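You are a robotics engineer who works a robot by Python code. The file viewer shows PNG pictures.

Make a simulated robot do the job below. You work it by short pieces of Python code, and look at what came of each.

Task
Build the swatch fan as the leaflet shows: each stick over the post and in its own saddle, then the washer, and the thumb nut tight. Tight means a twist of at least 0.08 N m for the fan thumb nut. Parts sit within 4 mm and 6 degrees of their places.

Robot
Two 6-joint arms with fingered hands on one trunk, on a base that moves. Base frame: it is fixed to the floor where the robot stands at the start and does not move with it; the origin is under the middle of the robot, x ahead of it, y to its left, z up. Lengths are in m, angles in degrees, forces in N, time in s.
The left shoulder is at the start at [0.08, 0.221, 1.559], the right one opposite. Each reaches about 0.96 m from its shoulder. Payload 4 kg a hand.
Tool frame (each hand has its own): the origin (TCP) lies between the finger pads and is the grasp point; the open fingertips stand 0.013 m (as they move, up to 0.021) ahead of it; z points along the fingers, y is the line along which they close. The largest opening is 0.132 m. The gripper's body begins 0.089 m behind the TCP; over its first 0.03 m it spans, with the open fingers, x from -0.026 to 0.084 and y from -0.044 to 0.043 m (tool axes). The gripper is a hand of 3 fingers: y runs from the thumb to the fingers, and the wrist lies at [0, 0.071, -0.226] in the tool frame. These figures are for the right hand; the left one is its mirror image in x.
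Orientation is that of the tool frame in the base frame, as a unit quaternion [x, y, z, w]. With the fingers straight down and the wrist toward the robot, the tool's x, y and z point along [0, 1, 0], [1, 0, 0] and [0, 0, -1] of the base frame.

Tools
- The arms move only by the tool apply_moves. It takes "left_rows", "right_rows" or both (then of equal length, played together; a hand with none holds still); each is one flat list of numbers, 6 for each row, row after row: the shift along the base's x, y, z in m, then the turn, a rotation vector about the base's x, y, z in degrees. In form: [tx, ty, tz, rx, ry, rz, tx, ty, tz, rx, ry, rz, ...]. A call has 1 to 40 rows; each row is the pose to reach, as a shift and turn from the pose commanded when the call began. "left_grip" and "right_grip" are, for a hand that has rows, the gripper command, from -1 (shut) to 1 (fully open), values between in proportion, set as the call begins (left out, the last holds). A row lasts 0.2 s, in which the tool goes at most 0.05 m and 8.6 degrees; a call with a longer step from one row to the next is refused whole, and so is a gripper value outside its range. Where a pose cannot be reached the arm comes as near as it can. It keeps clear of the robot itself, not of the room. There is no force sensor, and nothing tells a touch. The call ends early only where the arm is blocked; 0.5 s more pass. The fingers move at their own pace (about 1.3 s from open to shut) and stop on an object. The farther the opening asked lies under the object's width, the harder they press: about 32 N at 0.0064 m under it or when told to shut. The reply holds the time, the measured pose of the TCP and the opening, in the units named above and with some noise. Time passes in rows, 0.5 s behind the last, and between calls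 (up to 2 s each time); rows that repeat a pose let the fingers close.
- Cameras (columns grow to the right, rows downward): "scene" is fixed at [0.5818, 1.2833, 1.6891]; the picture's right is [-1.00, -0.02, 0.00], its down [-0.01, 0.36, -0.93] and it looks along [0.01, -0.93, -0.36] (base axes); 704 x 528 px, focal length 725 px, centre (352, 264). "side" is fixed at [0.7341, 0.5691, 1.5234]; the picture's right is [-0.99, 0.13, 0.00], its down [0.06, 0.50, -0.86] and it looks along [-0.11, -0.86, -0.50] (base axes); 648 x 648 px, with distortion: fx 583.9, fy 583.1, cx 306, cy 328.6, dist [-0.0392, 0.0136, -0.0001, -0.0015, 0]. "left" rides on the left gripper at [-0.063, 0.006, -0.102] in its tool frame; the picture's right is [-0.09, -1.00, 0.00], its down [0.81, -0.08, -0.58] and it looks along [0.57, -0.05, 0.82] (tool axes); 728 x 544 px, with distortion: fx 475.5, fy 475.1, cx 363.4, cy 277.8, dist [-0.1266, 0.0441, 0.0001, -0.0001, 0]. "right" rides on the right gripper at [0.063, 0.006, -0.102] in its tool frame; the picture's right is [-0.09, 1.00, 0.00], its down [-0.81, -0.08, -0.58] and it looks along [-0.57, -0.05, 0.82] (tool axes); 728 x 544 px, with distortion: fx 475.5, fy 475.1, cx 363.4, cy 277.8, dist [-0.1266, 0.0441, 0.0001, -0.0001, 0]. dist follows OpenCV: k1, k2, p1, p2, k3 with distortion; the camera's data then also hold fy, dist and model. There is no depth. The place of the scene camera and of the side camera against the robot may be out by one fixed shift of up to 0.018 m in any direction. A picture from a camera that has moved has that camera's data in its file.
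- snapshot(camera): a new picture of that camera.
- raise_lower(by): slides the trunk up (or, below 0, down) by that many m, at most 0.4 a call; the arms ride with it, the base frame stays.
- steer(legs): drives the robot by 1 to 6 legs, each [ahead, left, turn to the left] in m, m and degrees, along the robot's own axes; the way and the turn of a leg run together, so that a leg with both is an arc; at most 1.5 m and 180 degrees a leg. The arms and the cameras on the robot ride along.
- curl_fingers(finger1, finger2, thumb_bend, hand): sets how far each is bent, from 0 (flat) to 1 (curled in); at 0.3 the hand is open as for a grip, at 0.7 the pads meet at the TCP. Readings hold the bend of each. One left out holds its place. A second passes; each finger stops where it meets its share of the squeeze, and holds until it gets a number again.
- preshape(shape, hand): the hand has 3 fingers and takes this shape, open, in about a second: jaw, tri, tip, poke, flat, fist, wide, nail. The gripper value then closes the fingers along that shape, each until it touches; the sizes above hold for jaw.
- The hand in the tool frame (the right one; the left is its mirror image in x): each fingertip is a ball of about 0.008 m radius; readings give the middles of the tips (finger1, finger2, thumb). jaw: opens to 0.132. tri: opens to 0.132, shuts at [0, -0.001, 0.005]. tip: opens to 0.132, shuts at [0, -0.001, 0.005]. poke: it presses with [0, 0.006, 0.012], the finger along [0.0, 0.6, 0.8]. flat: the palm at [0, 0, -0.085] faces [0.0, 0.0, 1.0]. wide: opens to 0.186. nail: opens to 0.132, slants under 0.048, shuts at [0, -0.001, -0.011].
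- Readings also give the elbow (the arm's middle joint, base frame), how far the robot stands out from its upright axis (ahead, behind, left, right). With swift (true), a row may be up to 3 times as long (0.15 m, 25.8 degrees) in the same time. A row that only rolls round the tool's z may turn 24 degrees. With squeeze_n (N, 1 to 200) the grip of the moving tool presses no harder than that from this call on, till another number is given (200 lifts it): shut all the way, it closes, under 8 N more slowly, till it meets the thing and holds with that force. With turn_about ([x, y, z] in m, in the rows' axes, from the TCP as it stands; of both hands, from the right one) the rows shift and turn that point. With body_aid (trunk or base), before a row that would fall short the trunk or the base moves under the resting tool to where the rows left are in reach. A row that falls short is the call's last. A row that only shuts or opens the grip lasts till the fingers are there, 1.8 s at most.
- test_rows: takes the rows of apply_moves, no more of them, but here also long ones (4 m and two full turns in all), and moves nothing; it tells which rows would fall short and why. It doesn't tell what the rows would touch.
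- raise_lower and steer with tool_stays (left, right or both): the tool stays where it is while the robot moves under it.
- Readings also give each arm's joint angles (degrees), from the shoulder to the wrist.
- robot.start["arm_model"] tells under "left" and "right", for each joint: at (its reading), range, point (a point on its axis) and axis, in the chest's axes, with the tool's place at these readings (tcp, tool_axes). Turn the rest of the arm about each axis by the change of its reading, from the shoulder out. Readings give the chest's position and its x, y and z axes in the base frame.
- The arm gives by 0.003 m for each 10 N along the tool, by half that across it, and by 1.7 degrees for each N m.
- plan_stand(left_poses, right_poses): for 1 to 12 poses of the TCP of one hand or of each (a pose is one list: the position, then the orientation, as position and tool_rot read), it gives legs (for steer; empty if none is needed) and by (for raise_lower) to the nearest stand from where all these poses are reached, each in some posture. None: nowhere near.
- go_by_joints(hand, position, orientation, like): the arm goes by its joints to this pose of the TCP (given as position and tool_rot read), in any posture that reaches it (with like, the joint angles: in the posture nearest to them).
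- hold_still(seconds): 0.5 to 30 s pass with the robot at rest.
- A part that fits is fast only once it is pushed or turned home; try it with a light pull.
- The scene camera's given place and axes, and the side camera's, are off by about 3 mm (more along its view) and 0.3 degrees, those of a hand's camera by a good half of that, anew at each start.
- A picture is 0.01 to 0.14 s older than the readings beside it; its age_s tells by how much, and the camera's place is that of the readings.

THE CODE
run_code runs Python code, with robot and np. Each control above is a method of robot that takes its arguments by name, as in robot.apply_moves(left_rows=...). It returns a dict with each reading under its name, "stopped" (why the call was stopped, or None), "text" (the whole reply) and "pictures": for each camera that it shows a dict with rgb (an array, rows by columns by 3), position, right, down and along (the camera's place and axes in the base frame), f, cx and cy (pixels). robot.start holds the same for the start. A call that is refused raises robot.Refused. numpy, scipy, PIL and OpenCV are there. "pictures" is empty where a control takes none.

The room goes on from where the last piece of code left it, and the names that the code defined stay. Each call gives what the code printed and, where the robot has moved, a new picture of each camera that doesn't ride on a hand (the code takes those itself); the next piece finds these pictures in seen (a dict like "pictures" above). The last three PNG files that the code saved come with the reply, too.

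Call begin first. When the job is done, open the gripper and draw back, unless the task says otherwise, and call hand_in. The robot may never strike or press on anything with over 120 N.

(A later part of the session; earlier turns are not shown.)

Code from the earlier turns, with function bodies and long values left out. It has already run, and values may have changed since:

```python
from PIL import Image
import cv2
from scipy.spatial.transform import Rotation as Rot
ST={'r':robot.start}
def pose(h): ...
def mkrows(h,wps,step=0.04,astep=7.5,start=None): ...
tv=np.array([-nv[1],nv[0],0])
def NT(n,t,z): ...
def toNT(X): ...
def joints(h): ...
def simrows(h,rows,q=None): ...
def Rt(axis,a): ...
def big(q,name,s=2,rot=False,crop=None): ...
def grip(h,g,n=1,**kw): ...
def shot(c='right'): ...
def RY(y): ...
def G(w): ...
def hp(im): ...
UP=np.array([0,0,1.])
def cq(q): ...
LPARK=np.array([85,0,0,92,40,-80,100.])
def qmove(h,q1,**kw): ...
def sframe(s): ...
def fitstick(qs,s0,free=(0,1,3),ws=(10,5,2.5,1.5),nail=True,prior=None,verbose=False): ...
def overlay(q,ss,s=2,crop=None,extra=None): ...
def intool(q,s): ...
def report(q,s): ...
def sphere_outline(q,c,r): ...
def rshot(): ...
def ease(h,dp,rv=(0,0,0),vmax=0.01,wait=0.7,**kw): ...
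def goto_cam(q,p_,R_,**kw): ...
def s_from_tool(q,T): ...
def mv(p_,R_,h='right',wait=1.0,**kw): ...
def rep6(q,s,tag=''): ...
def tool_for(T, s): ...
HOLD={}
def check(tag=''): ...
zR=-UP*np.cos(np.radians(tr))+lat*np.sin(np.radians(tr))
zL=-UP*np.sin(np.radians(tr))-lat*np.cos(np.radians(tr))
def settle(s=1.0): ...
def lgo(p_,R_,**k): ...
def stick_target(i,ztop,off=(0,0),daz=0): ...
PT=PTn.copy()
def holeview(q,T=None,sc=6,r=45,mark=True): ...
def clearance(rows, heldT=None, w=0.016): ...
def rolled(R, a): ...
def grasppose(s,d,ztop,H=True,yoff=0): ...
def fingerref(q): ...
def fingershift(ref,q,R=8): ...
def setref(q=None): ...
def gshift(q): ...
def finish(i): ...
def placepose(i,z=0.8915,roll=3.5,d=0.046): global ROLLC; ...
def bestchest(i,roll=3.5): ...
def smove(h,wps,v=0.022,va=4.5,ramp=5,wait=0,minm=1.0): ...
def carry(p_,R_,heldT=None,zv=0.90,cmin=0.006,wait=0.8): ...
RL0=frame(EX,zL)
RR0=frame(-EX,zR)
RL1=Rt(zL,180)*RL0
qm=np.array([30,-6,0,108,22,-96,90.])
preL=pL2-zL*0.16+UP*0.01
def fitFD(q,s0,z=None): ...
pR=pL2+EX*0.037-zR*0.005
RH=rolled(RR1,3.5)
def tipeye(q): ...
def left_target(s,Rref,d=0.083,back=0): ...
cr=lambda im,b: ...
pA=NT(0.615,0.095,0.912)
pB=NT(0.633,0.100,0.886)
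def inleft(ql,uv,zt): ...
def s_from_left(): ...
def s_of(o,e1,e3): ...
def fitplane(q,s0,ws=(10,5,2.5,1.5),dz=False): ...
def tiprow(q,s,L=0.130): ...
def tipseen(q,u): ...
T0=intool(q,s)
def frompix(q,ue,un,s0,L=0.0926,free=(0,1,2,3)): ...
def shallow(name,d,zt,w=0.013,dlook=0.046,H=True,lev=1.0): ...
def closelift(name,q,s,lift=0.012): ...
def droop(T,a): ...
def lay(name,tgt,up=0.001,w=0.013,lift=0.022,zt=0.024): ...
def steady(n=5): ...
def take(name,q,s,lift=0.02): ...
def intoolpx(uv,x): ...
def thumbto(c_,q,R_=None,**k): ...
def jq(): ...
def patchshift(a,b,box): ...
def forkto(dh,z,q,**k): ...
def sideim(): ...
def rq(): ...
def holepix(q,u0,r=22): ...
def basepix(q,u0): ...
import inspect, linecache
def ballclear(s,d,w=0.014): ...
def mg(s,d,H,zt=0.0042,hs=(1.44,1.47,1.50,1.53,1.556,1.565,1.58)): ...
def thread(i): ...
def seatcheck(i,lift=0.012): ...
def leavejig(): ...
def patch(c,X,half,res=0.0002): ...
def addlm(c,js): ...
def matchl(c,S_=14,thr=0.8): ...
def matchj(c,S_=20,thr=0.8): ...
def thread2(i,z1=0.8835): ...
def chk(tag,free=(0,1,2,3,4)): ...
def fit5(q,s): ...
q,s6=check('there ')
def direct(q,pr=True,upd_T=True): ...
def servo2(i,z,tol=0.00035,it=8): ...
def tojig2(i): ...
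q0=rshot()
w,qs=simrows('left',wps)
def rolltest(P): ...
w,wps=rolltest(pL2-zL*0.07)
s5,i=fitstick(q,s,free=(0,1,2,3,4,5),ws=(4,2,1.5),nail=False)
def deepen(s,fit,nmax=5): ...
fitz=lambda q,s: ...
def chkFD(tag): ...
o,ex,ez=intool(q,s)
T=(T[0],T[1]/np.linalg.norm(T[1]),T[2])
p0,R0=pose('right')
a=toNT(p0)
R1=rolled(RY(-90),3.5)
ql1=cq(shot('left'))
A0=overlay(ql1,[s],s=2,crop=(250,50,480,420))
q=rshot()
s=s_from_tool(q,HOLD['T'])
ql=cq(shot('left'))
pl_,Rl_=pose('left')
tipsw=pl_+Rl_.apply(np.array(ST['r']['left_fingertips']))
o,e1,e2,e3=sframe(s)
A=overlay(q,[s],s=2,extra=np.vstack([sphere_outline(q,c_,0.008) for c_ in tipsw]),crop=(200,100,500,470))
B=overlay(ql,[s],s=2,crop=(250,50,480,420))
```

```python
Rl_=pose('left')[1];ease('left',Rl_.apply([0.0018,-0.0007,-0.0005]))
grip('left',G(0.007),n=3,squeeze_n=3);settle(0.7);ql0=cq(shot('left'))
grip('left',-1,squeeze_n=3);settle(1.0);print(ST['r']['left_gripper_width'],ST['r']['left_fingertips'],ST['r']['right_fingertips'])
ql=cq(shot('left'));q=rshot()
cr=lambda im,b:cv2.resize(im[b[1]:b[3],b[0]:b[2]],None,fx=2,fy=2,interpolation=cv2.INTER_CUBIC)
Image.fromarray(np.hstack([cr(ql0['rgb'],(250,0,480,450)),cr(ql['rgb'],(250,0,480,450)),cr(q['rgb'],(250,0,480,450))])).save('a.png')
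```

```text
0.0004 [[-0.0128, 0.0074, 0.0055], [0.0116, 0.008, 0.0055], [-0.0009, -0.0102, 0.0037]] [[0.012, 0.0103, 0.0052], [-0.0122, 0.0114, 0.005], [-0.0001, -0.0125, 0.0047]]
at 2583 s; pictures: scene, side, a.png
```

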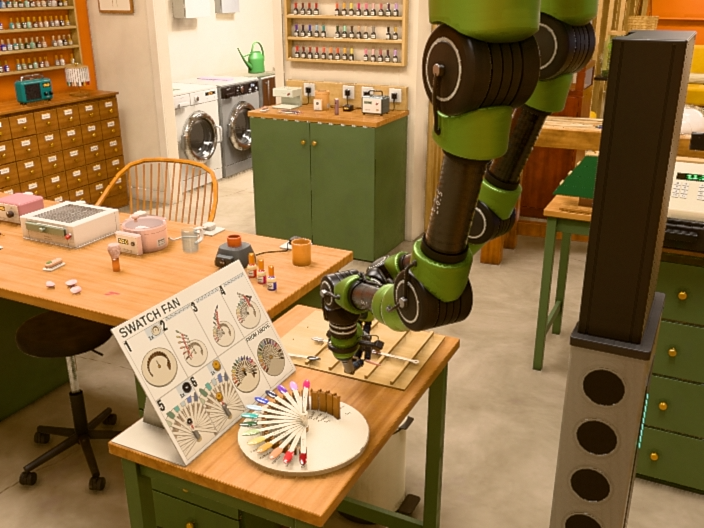

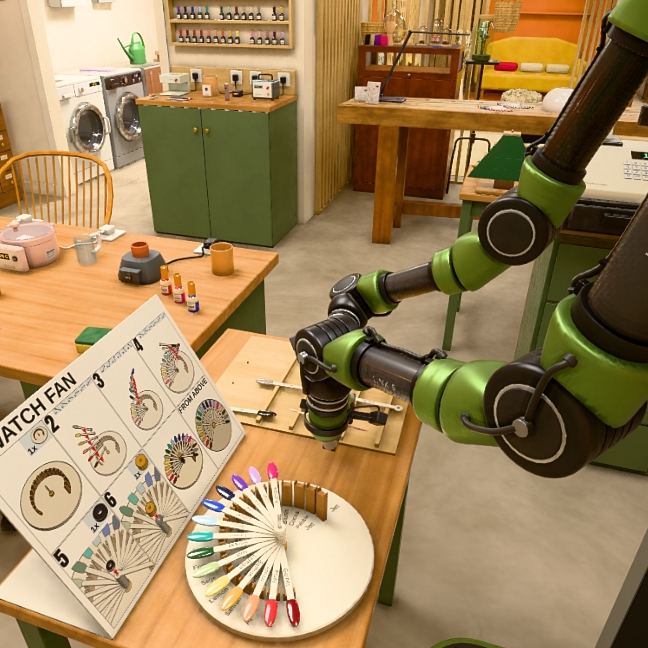

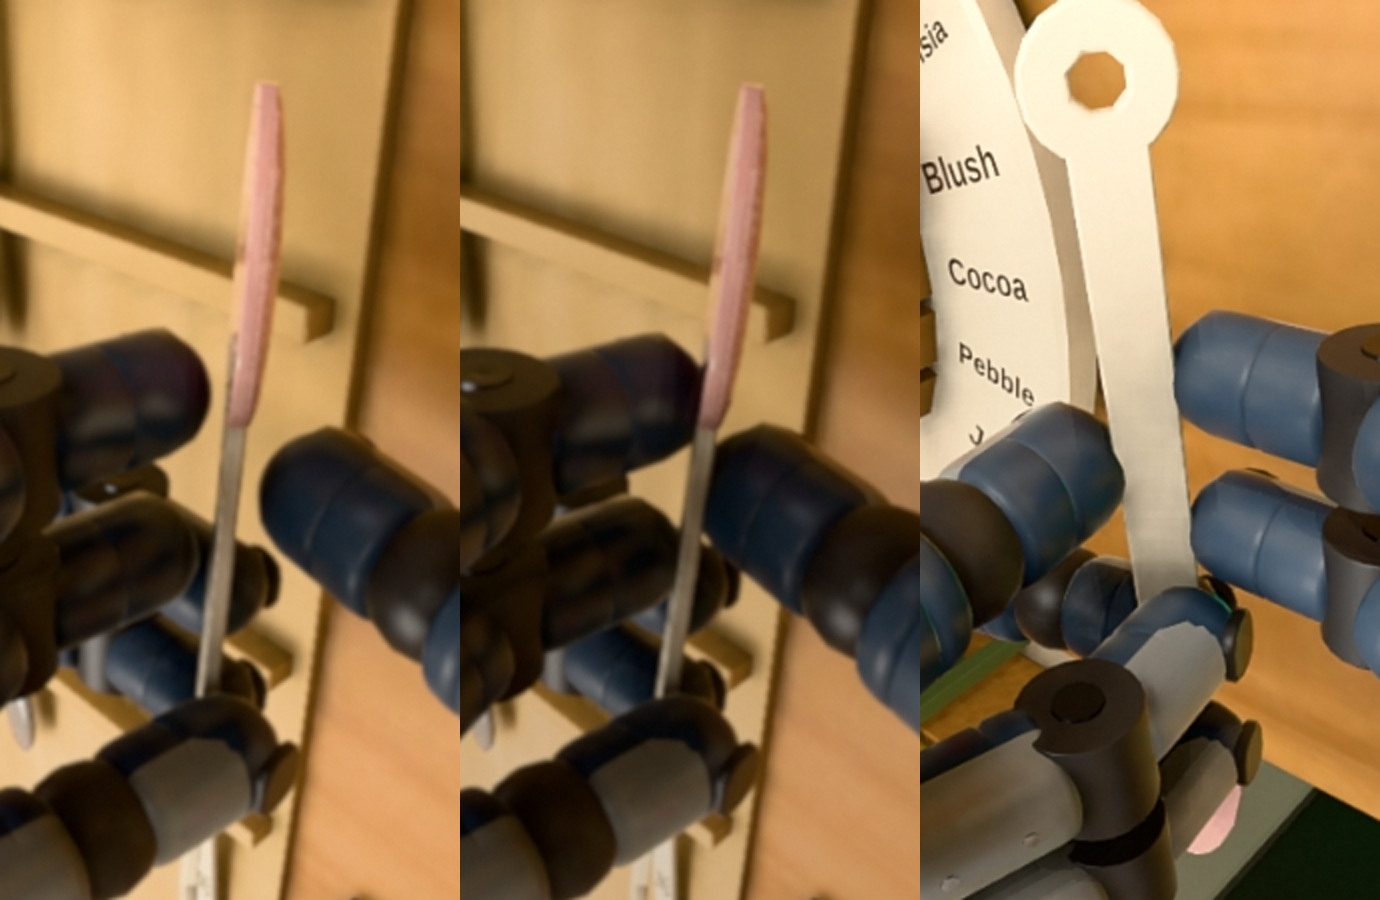

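```python
q=rshot();sH=s_from_tool(q,HOLD['T']);pl_,Rl_=pose('left');o,e1,e2,e3=sframe(sH)
TL=(Rl_.inv().apply(o-pl_),Rl_.inv().apply(e1),Rl_.inv().apply(e3));print(TL);QL0=cq(shot('left'))
grip('right',G(0.016),n=3);settle(0.7);q1=rshot()
ease('right',-pose('right')[1].apply([0,0,0.035]));q2=rshot();ql=cq(shot('left'));HOLD.clear()
s1,i=fitstick(q1,sH,free=(0,1,2),ws=(8,4,2),nail=False);print(s1-sH,i)
assert i['mad']<0.6 and np.abs(s1-sH)[:3].max()<0.004
ease('right',-zR*0.05,vmax=0.02,wait=0)
mv(NT(0.66,-0.07,0.93),RY(-90),wait=0.3)
mv(NT(0.60,-0.09,0.93),RY(90),wait=0.3)
pl_,Rl_=pose('left');pA=NT(0.615,0.095,0.912);pB=NT(0.633,0.100,0.886)
wps=[(pA,Rl_)]+[(pA,Rt(zL,-a)*Rl_) for a in range(10,181,10)]
w,qs=simrows('left',mkrows('left',wps,0.02,5,start=(pl_,Rl_)));print(w,qs[-1],min((p_+R_.apply([0.094,0,0.0036]))[2] for p_,R_ in wps))
assert w>3
smove('left',wps[:1]);smove('left',wps[1:],va=6);smove('left',[(pB,RL1)],wait=0.5)
ql=cq(shot('left'));big(ql,'a.png',1.2)
```

```text
(array([0.081 , 0.0011, 0.0039]), array([-1.    ,  0.001 , -0.0013]), array([ 0.0011,  1.    , -0.0091]))
[-0.0003 -0.0006  0.0022  0.      0.      0.    ] {'n': [22, 32, 46, 0], 'med': [0.04, -0.03, -0.01, None], 'mad': 0.64}
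Traceback (most recent call last):
  File "code350", line 7, in <module>
    assert i['mad']<0.6 and np.abs(s1-sH)[:3].max()<0.004
           ^^^^^^^^^^^^^^^^^^^^^^^^^^^^^^^^^^^^^^^^^^^^^^
AssertionError
at 2588 s; pictures: scene, side
```

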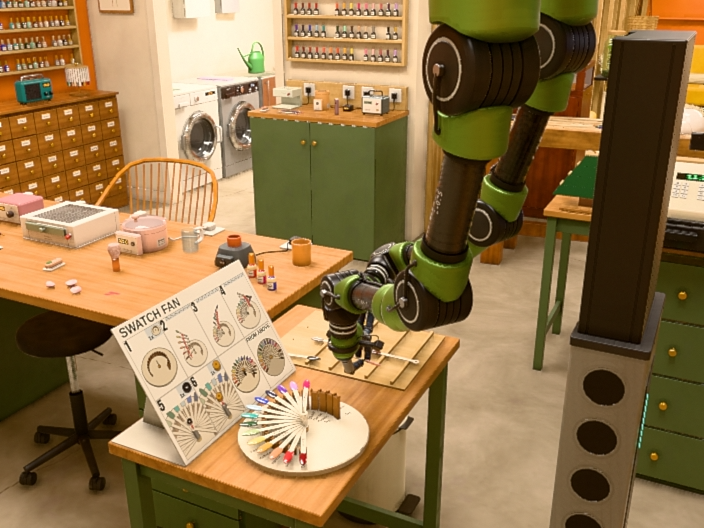

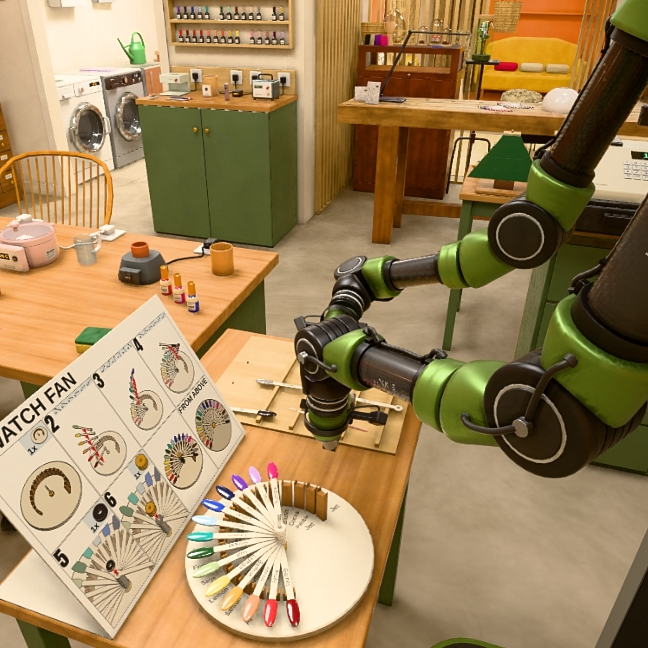

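```python
q2=rshot();ql=cq(shot('left'))
Image.fromarray(np.hstack([overlay(q2,[sH],s=1.0),ql['rgb']])).save('a.png');print(ST['r']['left_fingertips'])
```

```text
[[-0.0128, 0.0074, 0.0055], [0.0116, 0.008, 0.0055], [-0.0009, -0.0102, 0.0037]]
at 2588 s; pictures: a.png
```

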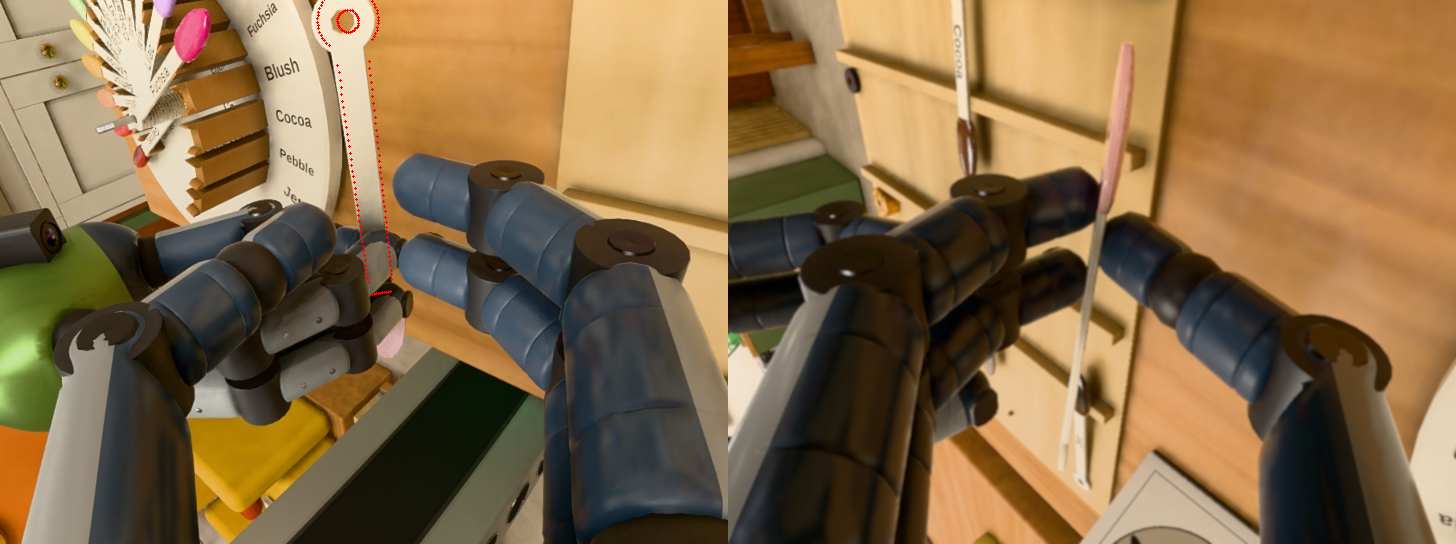

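```python
ease('right',-zR*0.05,vmax=0.02,wait=0)
mv(NT(0.66,-0.07,0.93),RY(-90),wait=0.3)
mv(NT(0.60,-0.09,0.93),RY(90),wait=0.3)
pl_,Rl_=pose('left');pA=NT(0.615,0.095,0.912);pB=NT(0.633,0.100,0.886)
wps=[(pA,Rl_)]+[(pA,Rt(zL,-a)*Rl_) for a in range(10,181,10)]
w,qs=simrows('left',mkrows('left',wps,0.02,5,start=(pl_,Rl_)));print(w,qs[-1],min((p_+R_.apply([0.094,0,0.0036]))[2] for p_,R_ in wps))
assert w>3
smove('left',wps[:1]);smove('left',wps[1:],va=6);smove('left',[(pB,RL1)],wait=0.5)
ql=cq(shot('left'));big(ql,'a.png',1.5);print(joints('left'))
```

```text
15.27470439997893 [-19.6593  11.2101   0.      50.3542  95.409  -72.8023  61.6657] 0.8449103446307017
[-18.9  16.    0.   39.2  96.9 -71.2  55.2]
at 2610 s; pictures: scene, side, a.png
```

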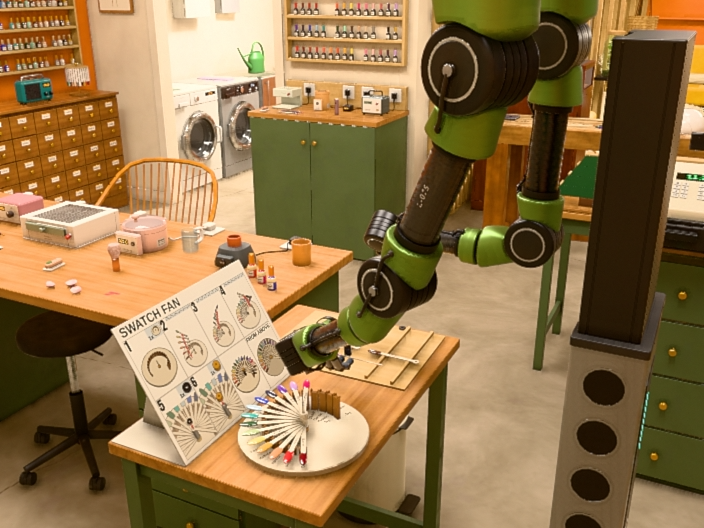

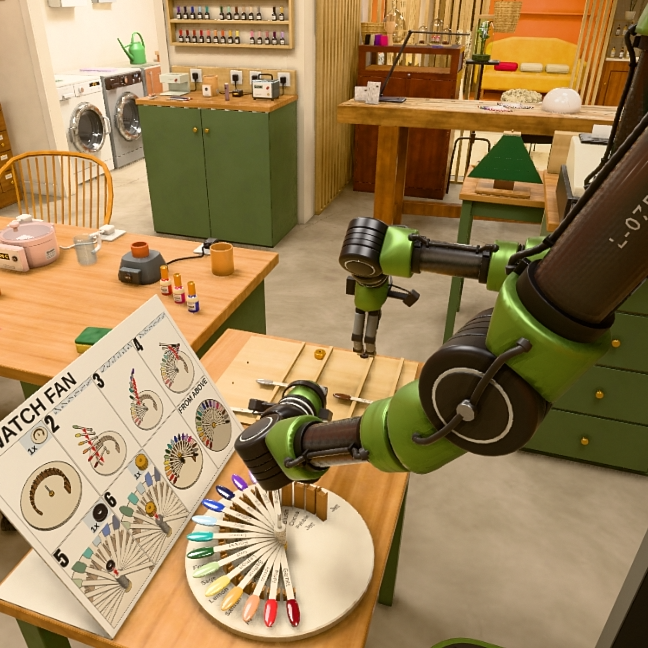

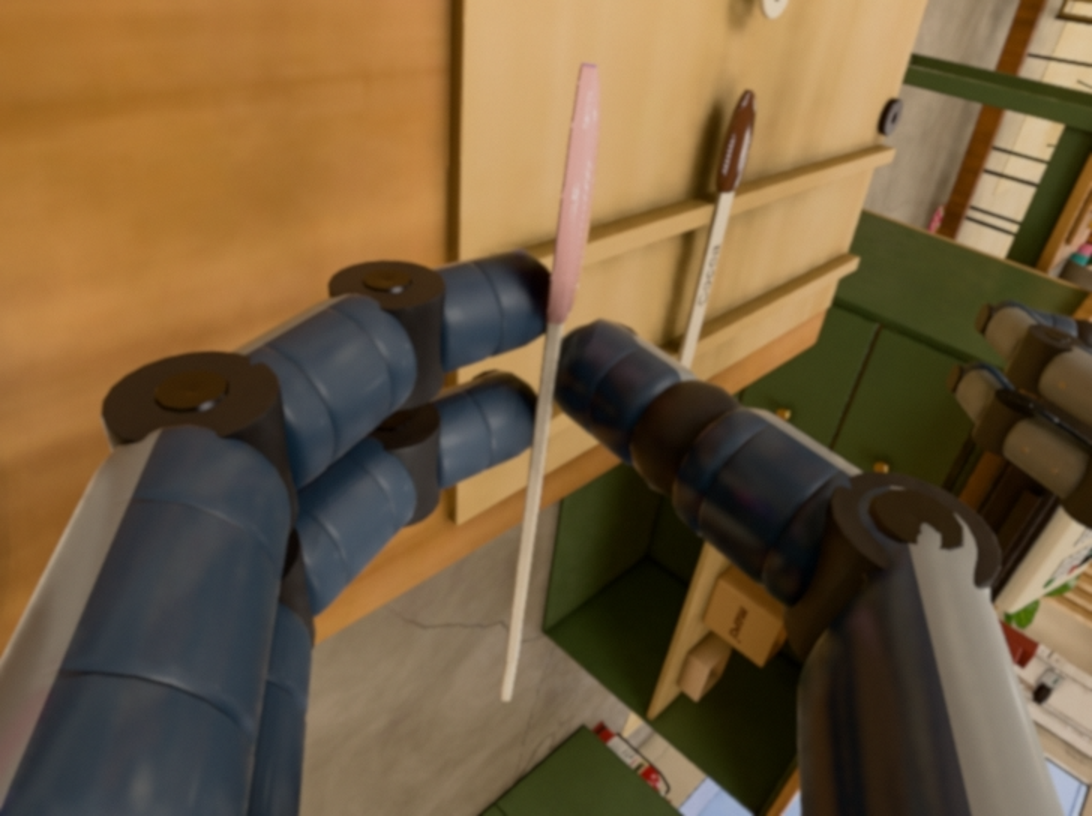

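```python
pl_,Rl_=pose('left')
def rowcen(ql,y,x,w=8):
    g=ql['rgb'][y-2:y+3,x-w:x+w+1].astype(float).mean(0)[:,2];b=np.clip(g-(g.max()+np.minimum(g[0],g[-1]))/2,0,None);return [x-w+(b*np.arange(2*w+1)).sum()/b.sum(),y]
pts=[rowcen(ql,455,338),rowcen(ql,346,354),rowcen(ql,300,360),rowcen(ql,225,369)];print(np.round(pts,1))
Pm=np.vstack([inleft(ql,[pts[0]],-0.003),inleft(ql,pts[1:],0.0005)]);print((Pm*1000).round(2))
k,b=np.polyfit(Pm[:,0],Pm[:,1],1);print(np.degrees(k),b)
xh=0.081;e1=-np.array([1,k,0.]);e1/=np.linalg.norm(e1);e3=np.array([k,-1,0.]);e3/=np.linalg.norm(e3)
TL2=(np.array([xh,k*xh+b,0.0036])+e3*0.0012,e1,e3)
s=s_from_left();print(s)
grip('right',G(0.014),n=2,squeeze_n=20)
p_,R_=grasppose(s,0.044,0.075);print(toNT(p_),np.degrees((R_*RR0.inv()).magnitude()))
mv(p_,R_,zmin=0.828,wait=0.2);smove('right',[grasppose(s,0.044,0.028)],wait=0.7)
q=rshot();s=fitplane(q,s_from_left(),ws=(14,8,4,2,1.5));fitplane(q,s,dz=True);report(q,s);ql=cq(shot('left'))
Image.fromarray(np.hstack([overlay(q,[s],s=1.0),overlay(ql,[s],s=1.0)])).save('a.png')
```

```text
[[338.9 455. ]
 [353.7 346. ]
 [361.3 300. ]
 [369.6 225. ]]
[[84.19  1.39 -3.  ]
 [33.79  0.17  0.5 ]
 [16.36 -0.51  0.5 ]
 [-7.2  -0.45  0.5 ]]
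1.2550398917638057 -0.0005446533128663891
[ 0.5528  0.0967  0.8838 -0.7088  0.3758 45.2759]
[0.5958 0.0428 0.9369] 3.857878854659154
fit [ 0.72  1.18 -1.18  0.  ] [(23, 0.17), (32, 0.4), (33, 0.11)] mad 0.32
fit [ 0.04  0.   -0.01 -0.45] [(23, 0.09), (32, 0.45), (32, 0.15)] mad 0.31
hole in tool mm [43.7 -0.2 29.6] mid y,z [-0.92 29.53] yaw -0.9 pitch 0.1
at 2617 s; pictures: scene, side, a.png
```

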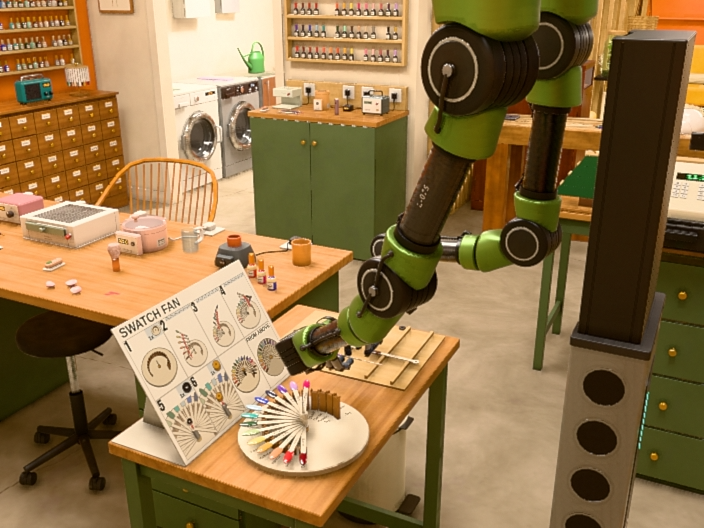

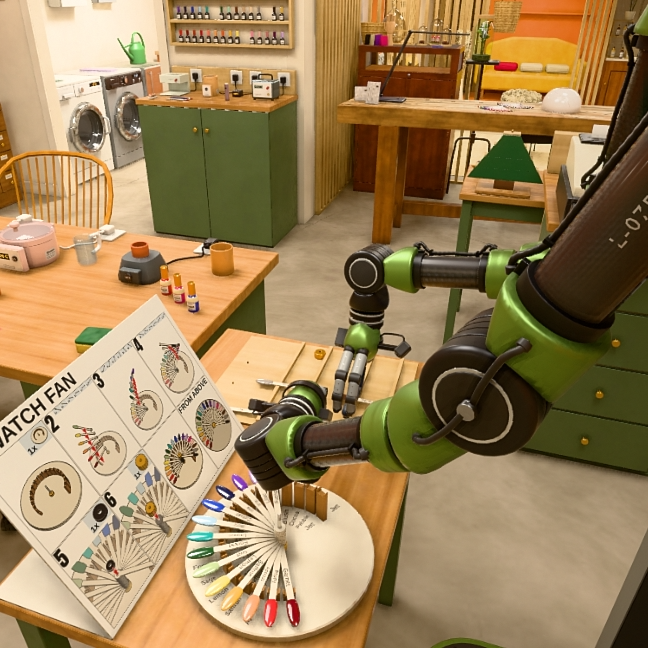

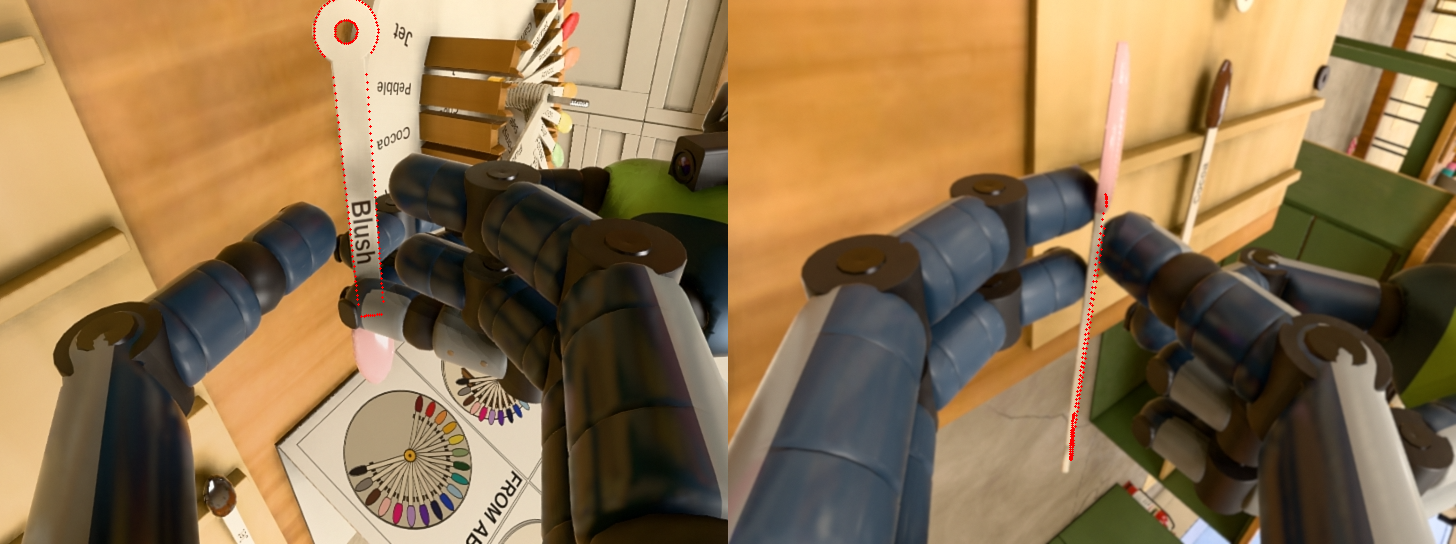

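```python
goto_cam(q,*grasppose(s,0.044,0.016));q=rshot();s=fitplane(q,s_from_left(),ws=(14,8,4,2,1.5));report(q,s)
for k in range(3):
    goto_cam(q,*grasppose(s,0.044,0.0035 if k else 0.005));q=rshot();s=fitplane(q,s_from_left(),ws=(14,8,4,2,1.5));report(q,s)
    if k and abs(intool(q,s)[0][2]-0.0035)<0.0006 and abs(intool(q,s)[0][1])<0.001: break
report(q,fitplane(q,s,dz=True))
ql=cq(shot('left'));pr_,Rr_=pose('right');tipsw=pr_+Rr_.apply(np.array(ST['r']['right_fingertips']))
B=overlay(ql,[s],s=3,extra=np.vstack([sphere_outline(ql,c_,0.008) for c_ in tipsw]),crop=(250,220,500,520))
A=overlay(q,[s],s=900/450,crop=(200,0,520,450),extra=[sframe(s)[0]+sframe(s)[1]*0.1284])
Image.fromarray(np.hstack([A,B])).save('a.png')
```

```text
fit [ 0.26 -1.06  1.04  0.  ] [(37, 0.24), (32, 0.36), (38, 0.19)] mad 0.36
hole in tool mm [44.2 -4.4 16.5] mid y,z [-2.79 16.55] yaw 2.1 pitch -0.05
fit [ 0.17  2.41 -1.39  0.  ] [(19, 0.04), (32, 0.59), (33, 0.29)] mad 0.40
hole in tool mm [43.8  3.1  4.1] mid y,z [1.28 4.09] yaw -2.33 pitch 0.01
fit [ 0.07  2.37 -1.14  0.  ] [(26, 0.15), (32, 0.31), (32, 0.16)] mad 0.36
hole in tool mm [44.3 -0.2  3.5] mid y,z [-0.26  3.53] yaw -0.07 pitch -0.03
fit [ 0.09 -0.01 -0.09 -0.98] [(26, -0.09), (32, 0.49), (33, 0.2)] mad 0.38
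hole in tool mm [44.2 -0.3  4.5] mid y,z [-0.4  4.5] yaw -0.16 pitch -0.03
at 2623 s; pictures: scene, side, a.png
```

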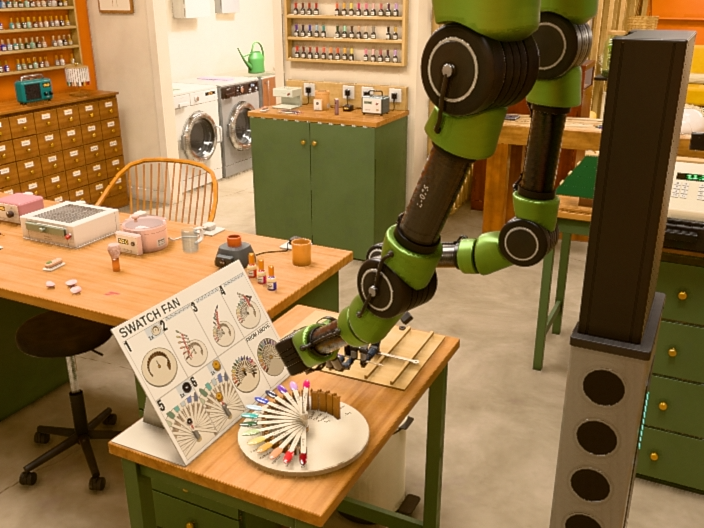

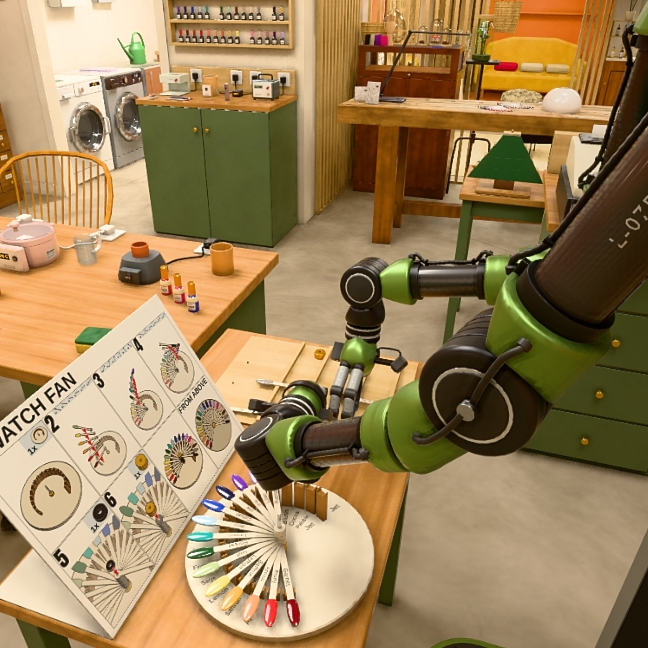

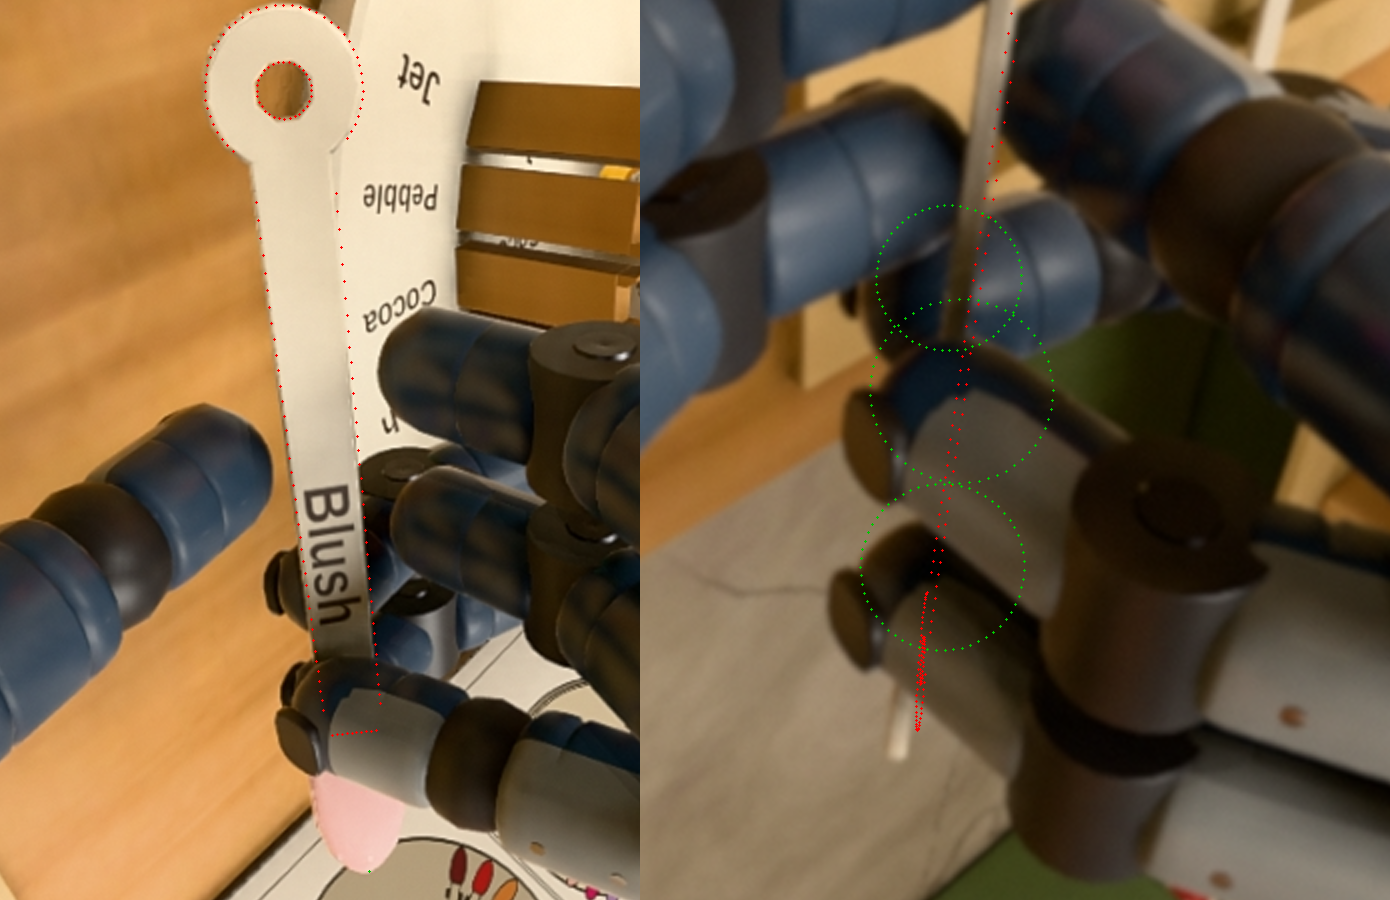

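```python
grip('right',-1,squeeze_n=2);settle(1.0)
q=rshot();s=fitplane(q,s_from_left(),ws=(14,8,4,2,1.5));report(q,s);print(ST['r']['right_gripper_width'],np.array(ST['r']['right_fingertips'])*1000)
assert 0.004<ST['r']['right_gripper_width']<0.009
T0=intool(q,s);q0=q
grip('left',G(0.016),n=3);settle(0.5)
ease('left',-pose('left')[1].apply([0,0,0.04]),wait=0.3)
q=rshot();s=fitplane(q,s_from_tool(q,T0),ws=(10,6,3,1.5));report(q,s)
s6,i=fitstick(q,s,free=(0,1,2,3,4,5),ws=(6,3,1.5));rep6(q,s6,'6dof');print(i)
Image.fromarray(np.hstack([q0['rgb'],overlay(q,[s],s=1.0)])).save('a.png')
```

```text
fit [ 0.17  3.93 -2.07  0.  ] [(22, -0.03), (32, 0.51), (28, 0.13)] mad 0.34
hole in tool mm [44.2  1.6  3.4] mid y,z [0.82 3.38] yaw -0.99 pitch 0.02
0.0036 [[ 11.4  11.3   5.8]
 [-12.4  11.7   4.9]
 [  0.1 -12.3   5.4]]
Traceback (most recent call last):
  File "code355", line 4, in <module>
    assert 0.004<ST['r']['right_gripper_width']<0.009
           ^^^^^^^^^^^^^^^^^^^^^^^^^^^^^^^^^^^^^^^^^^
AssertionError
at 2624 s; pictures: scene, side
```

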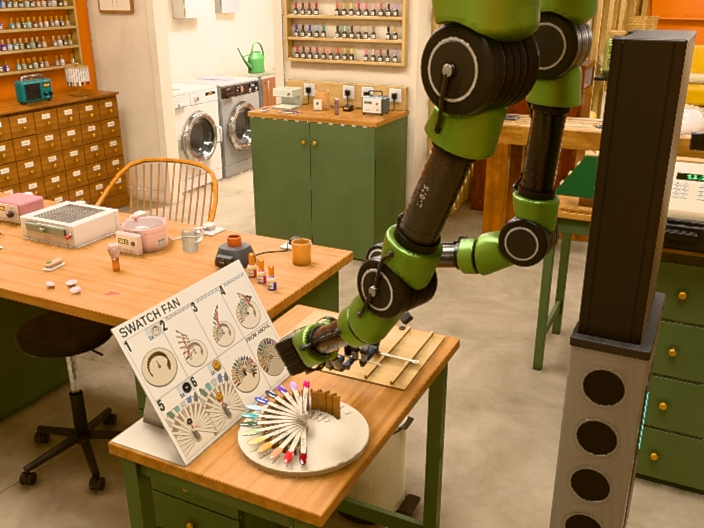

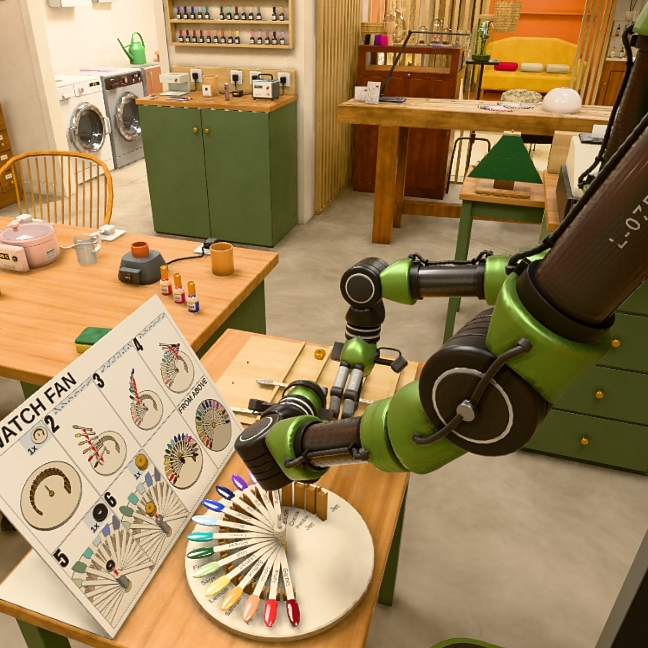

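```python
settle(1.0);q=rshot();print(ST['r']['right_gripper_width'],np.array(ST['r']['right_fingertips'])*1000);ql=cq(shot('left'))
s=fitplane(q,s,ws=(6,3,1.5));report(q,s)
Image.fromarray(np.hstack([overlay(q,[s],s=2,crop=(200,0,520,450)),overlay(ql,[],s=3,crop=(250,220,500,520))])).save('a.png')
```

```text
0.0036 [[ 11.4  11.3   5.8]
 [-12.4  11.7   4.9]
 [  0.1 -12.3   5.4]]
fit [-0.02 -0.02  0.01  0.  ] [(21, 0.04), (32, 0.57), (28, 0.1)] mad 0.36
hole in tool mm [44.3  1.6  3.4] mid y,z [0.81 3.37] yaw -0.99 pitch 0.03
at 2625 s; pictures: scene, side, a.png
```

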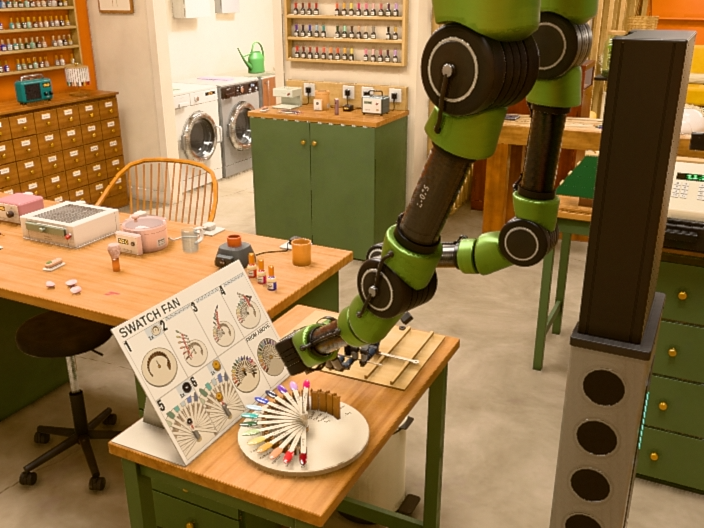

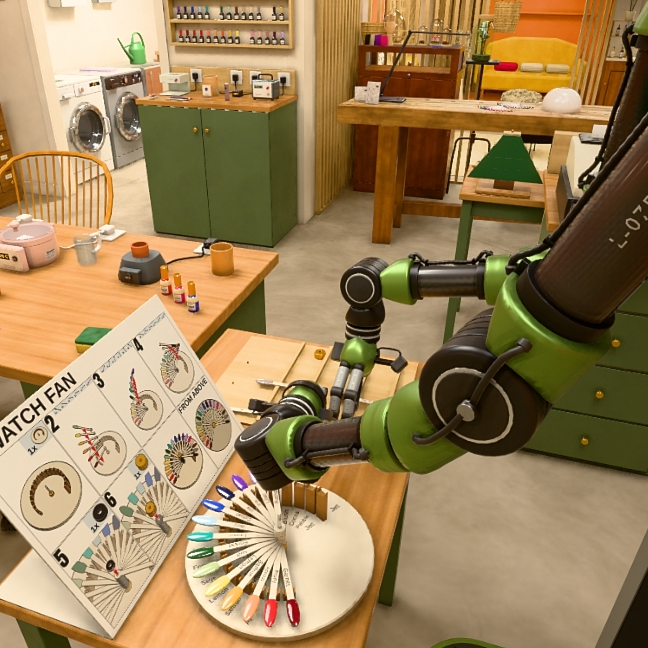

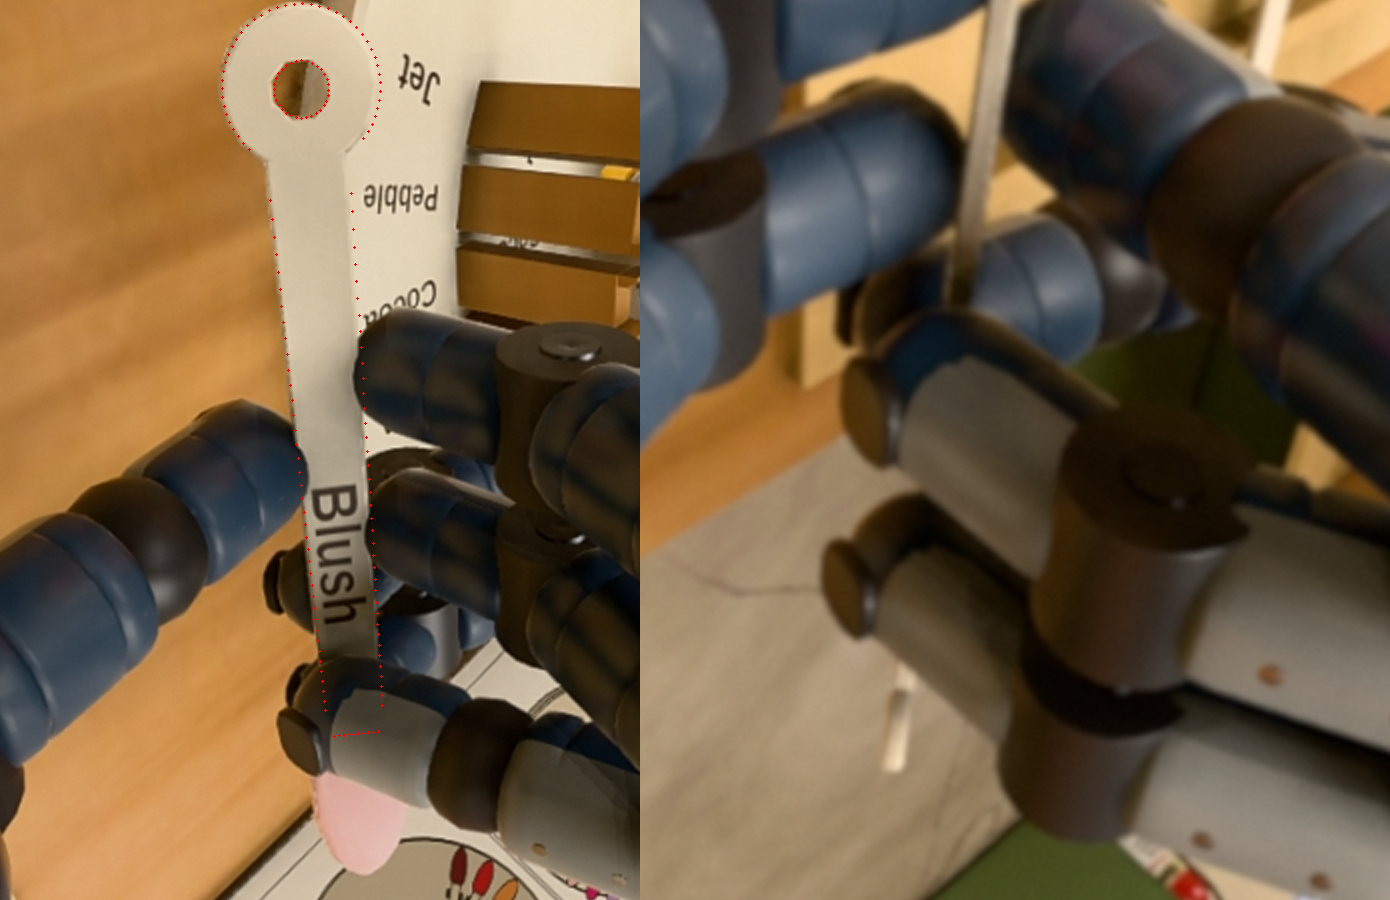

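```python
T0=intool(q,s)
grip('left',G(0.016),n=3);settle(0.5)
ease('left',-pose('left')[1].apply([0,0,0.04]),wait=0.3)
q=rshot();s=fitplane(q,s_from_tool(q,T0),ws=(10,6,3,1.5));report(q,s)
s6,i=fitstick(q,s,free=(0,1,2,3,4,5),ws=(6,3,1.5));rep6(q,s6,'6dof');print(i)
assert i['mad']<0.5 and i['n'][2]>30
T=intool(q,s);HOLD.clear();HOLD.update(name='Blush',T=T,T6=T)
tgt=np.array([0.5985,0.012,0.818,0,0,0]);p_,R_=tool_for(T,tgt);p0,R0=pose('right')
smove('right',[(p0-tv*0.035,R0),(p_+UP*0.035,R_),(p_+UP*0.006,R_)],wait=0.5)
q,s6=check('upright');s,i=fitstick(q,s_from_tool(q,HOLD['T']),free=(0,1,2,3),ws=(6,3,1.5));print(s,i);report(q,s)
Image.fromarray(overlay(q,[s],s=1.5)).save('a.png')
smove('left',[(preL,RL1)]);print(joints('left'))
qmove('left',qm);qmove('left',LPARK);settle(0.5);print(toNT(pose('left')[0]))
q,s6=check('later  ')
```

```text
fit [-0.   -0.26  0.46  0.  ] [(22, 0.07), (32, 0.49), (26, 0.04)] mad 0.28
hole in tool mm [44.3  1.3  3.4] mid y,z [0.9  3.38] yaw -0.52 pitch -0.0
6dof t 2630.1 w 0.0037 hole [44.3  1.1  4.1] mid [0.8 3.7] yaw -0.5 pitch 0.5 roll -14.8 [ 11.3  11.7 -12.3]
{'n': [9, 30, 55, 10], 'med': [0.07, 0.41, 0.08, -0.03], 'mad': 0.18}
upright mad0.21 t 2634.4 w 0.0037 hole [44.4  0.7  3.2] mid [0.6 3.5] yaw -0.2 pitch -0.4 roll -5.1 [ 11.3  11.7 -12.3]
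[ 0.5984  0.0119  0.8246  0.2417  0.1538 -0.0134] {'n': [37, 32, 70, 10], 'med': [-0.38, 0.03, 0.12, 0.01], 'mad': 0.21}
hole in tool mm [44.3  0.7  3.8] mid y,z [0.53 3.79] yaw -0.17 pitch -0.02
[ -5.   -4.4   0.   86.8  85.6 -84.3  82.4]
[0.3637 0.8425 0.9478]
later   mad0.20 t 2644.0 w 0.0037 hole [44.4  0.7  3. ] mid [0.6 3.4] yaw -0.2 pitch -0.5 roll -4.7 [ 11.3  11.7 -12.3]
at 2644 s; pictures: scene, side, a.png
```

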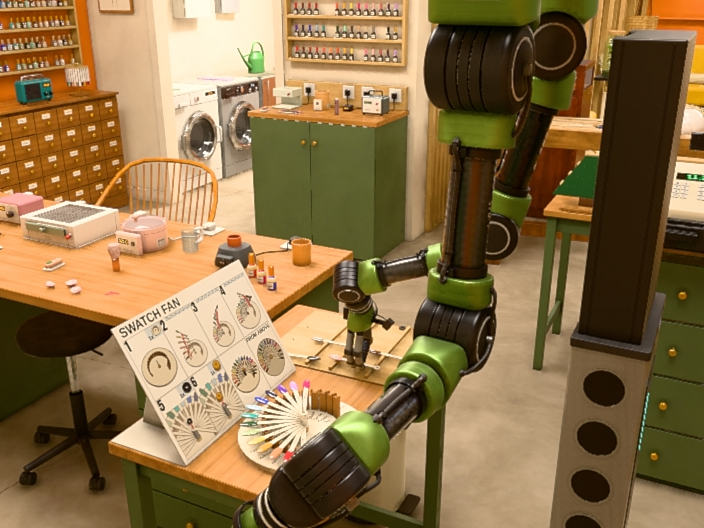

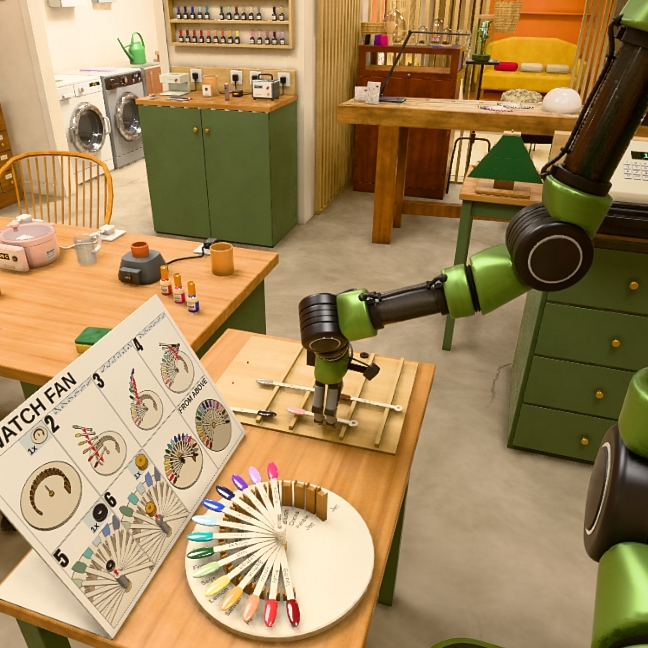

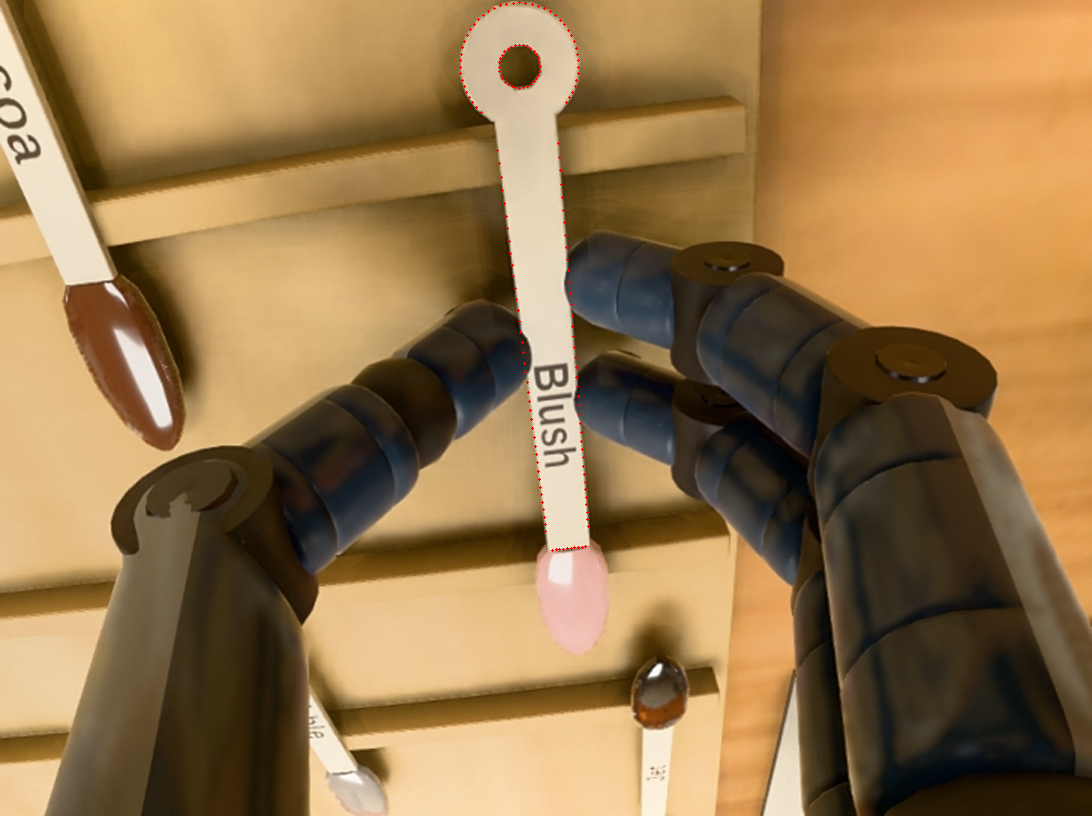

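```python
q=rshot();s,i=fitstick(q,s_from_tool(q,HOLD['T']),free=(0,1,2,3),ws=(6,3,1.5));HOLD['T']=intool(q,s);setref(q)
def jigpath(i,zs=0.899):
    p_,R_=tool_for(HOLD['T'],stick_target(i,zs));p0,R0=pose('right');a=toNT(p0);b=toNT(p_)
    rv=(R_*R0.inv()).as_rotvec();Rk=lambda f:Rot.from_rotvec(rv*f)*R0
    zu=max(a[2],0.842);best=None
    for nm in(0.65,0.67,0.69):
        wps=[(NT(a[0],a[1]+0.003,zu),R0),(NT((a[0]+nm)/2,max(a[1]+0.03,0.04),0.858),Rk(0.25)),(NT(nm,0.10,0.885),Rk(0.75)),(NT((nm+b[0])/2,0.15,b[2]+0.002),R_),(p_+UP*0.002,R_)]
        rows=mkrows('right',wps,0.02,4,start=(p0,R0));m=simrows('right',rows)[0];c=clearance(rows[3:-1],HOLD['T'])
        print(nm,round(m,1),c)
        if best is None or (best[0]<2 and m>best[0]): best=(m,wps)
    return best
m,wps=jigpath(14);print([toNT(w[0]).round(3) for w in wps])
```

```text
0.65 -2.3 (0.0021, 15)
0.67 -1.5 (0.0021, 15)
0.69 -0.7 (0.0021, 15)
[array([0.642, 0.017, 0.842]), array([0.666, 0.044, 0.858]), array([0.69 , 0.1  , 0.885]), array([0.662, 0.15 , 0.905]), array([0.635, 0.266, 0.905])]
at 2644 s; pictures: none, as the robot has not moved
```

```python
src=''.join(linecache.getlines('code204'));src=src[src.index('def carry(p_'):]
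src=src[:src.index("smove('right',wps,wait=wait)")]+"smove('right',wps,v=0.018,va=4,ramp=6,wait=wait)\n"
exec(src.replace("smove('right',pre,v=0.015)","smove('right',pre,v=0.007,ramp=6)"),globals())
def tojig2(i):
    p_,R_=tool_for(HOLD['T'],stick_target(i,0.903))
    carry(p_,R_,heldT=HOLD['T'],zv=0.91)
    q=rshot();g=gshift(q);print('grip shift',g.round(2),ST['r']['right_gripper_width'])
    if np.abs(g[:2]).max()>3 or ST['r']['right_gripper_width']<0.0015: big(q,'err.png',1.5);raise RuntimeError('moved in grip')
    q,e,s,dd=servo2(i,0.8915);setref()
    Image.fromarray(overlay(q,[],s=1.3,extra=[PT])).save('a.png');Image.fromarray(holeview(q,sc=5)).save('b.png');return q
q=tojig2(14)
```

```text
carry z 0.920 turn -77 tilt 16 clear (0.0077, 25) margin 3.7
grip shift [ 0.1 -0.5  1. ] 0.0037
   err mm [-3.82 -0.01] z 0.9042 daz 0.2 pitch -0.2 n None -1 False
   direct: no (Rh 13.0)
   err mm [0.93 0.18] z 0.8915 daz -0.1 pitch -0.4 n 8 0.14 False
   direct: Rh 14.7 Rp 6.9 hole off [-0.12  0.05] post off [-0.09  0.44] True
   err mm [0.48 0.31] z 0.8918 daz -0.1 pitch -0.4 n 8 0.14 True
   direct: Rh 14.8 Rp 6.9 hole off [ 0. -0.] post off [-0.04  0.52] True
   err mm [0.05 0.1 ] z 0.8911 daz -0.1 pitch -0.3 n 8 0.15 True
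at 2661 s; pictures: scene, side, err.png, a.png, b.png
```

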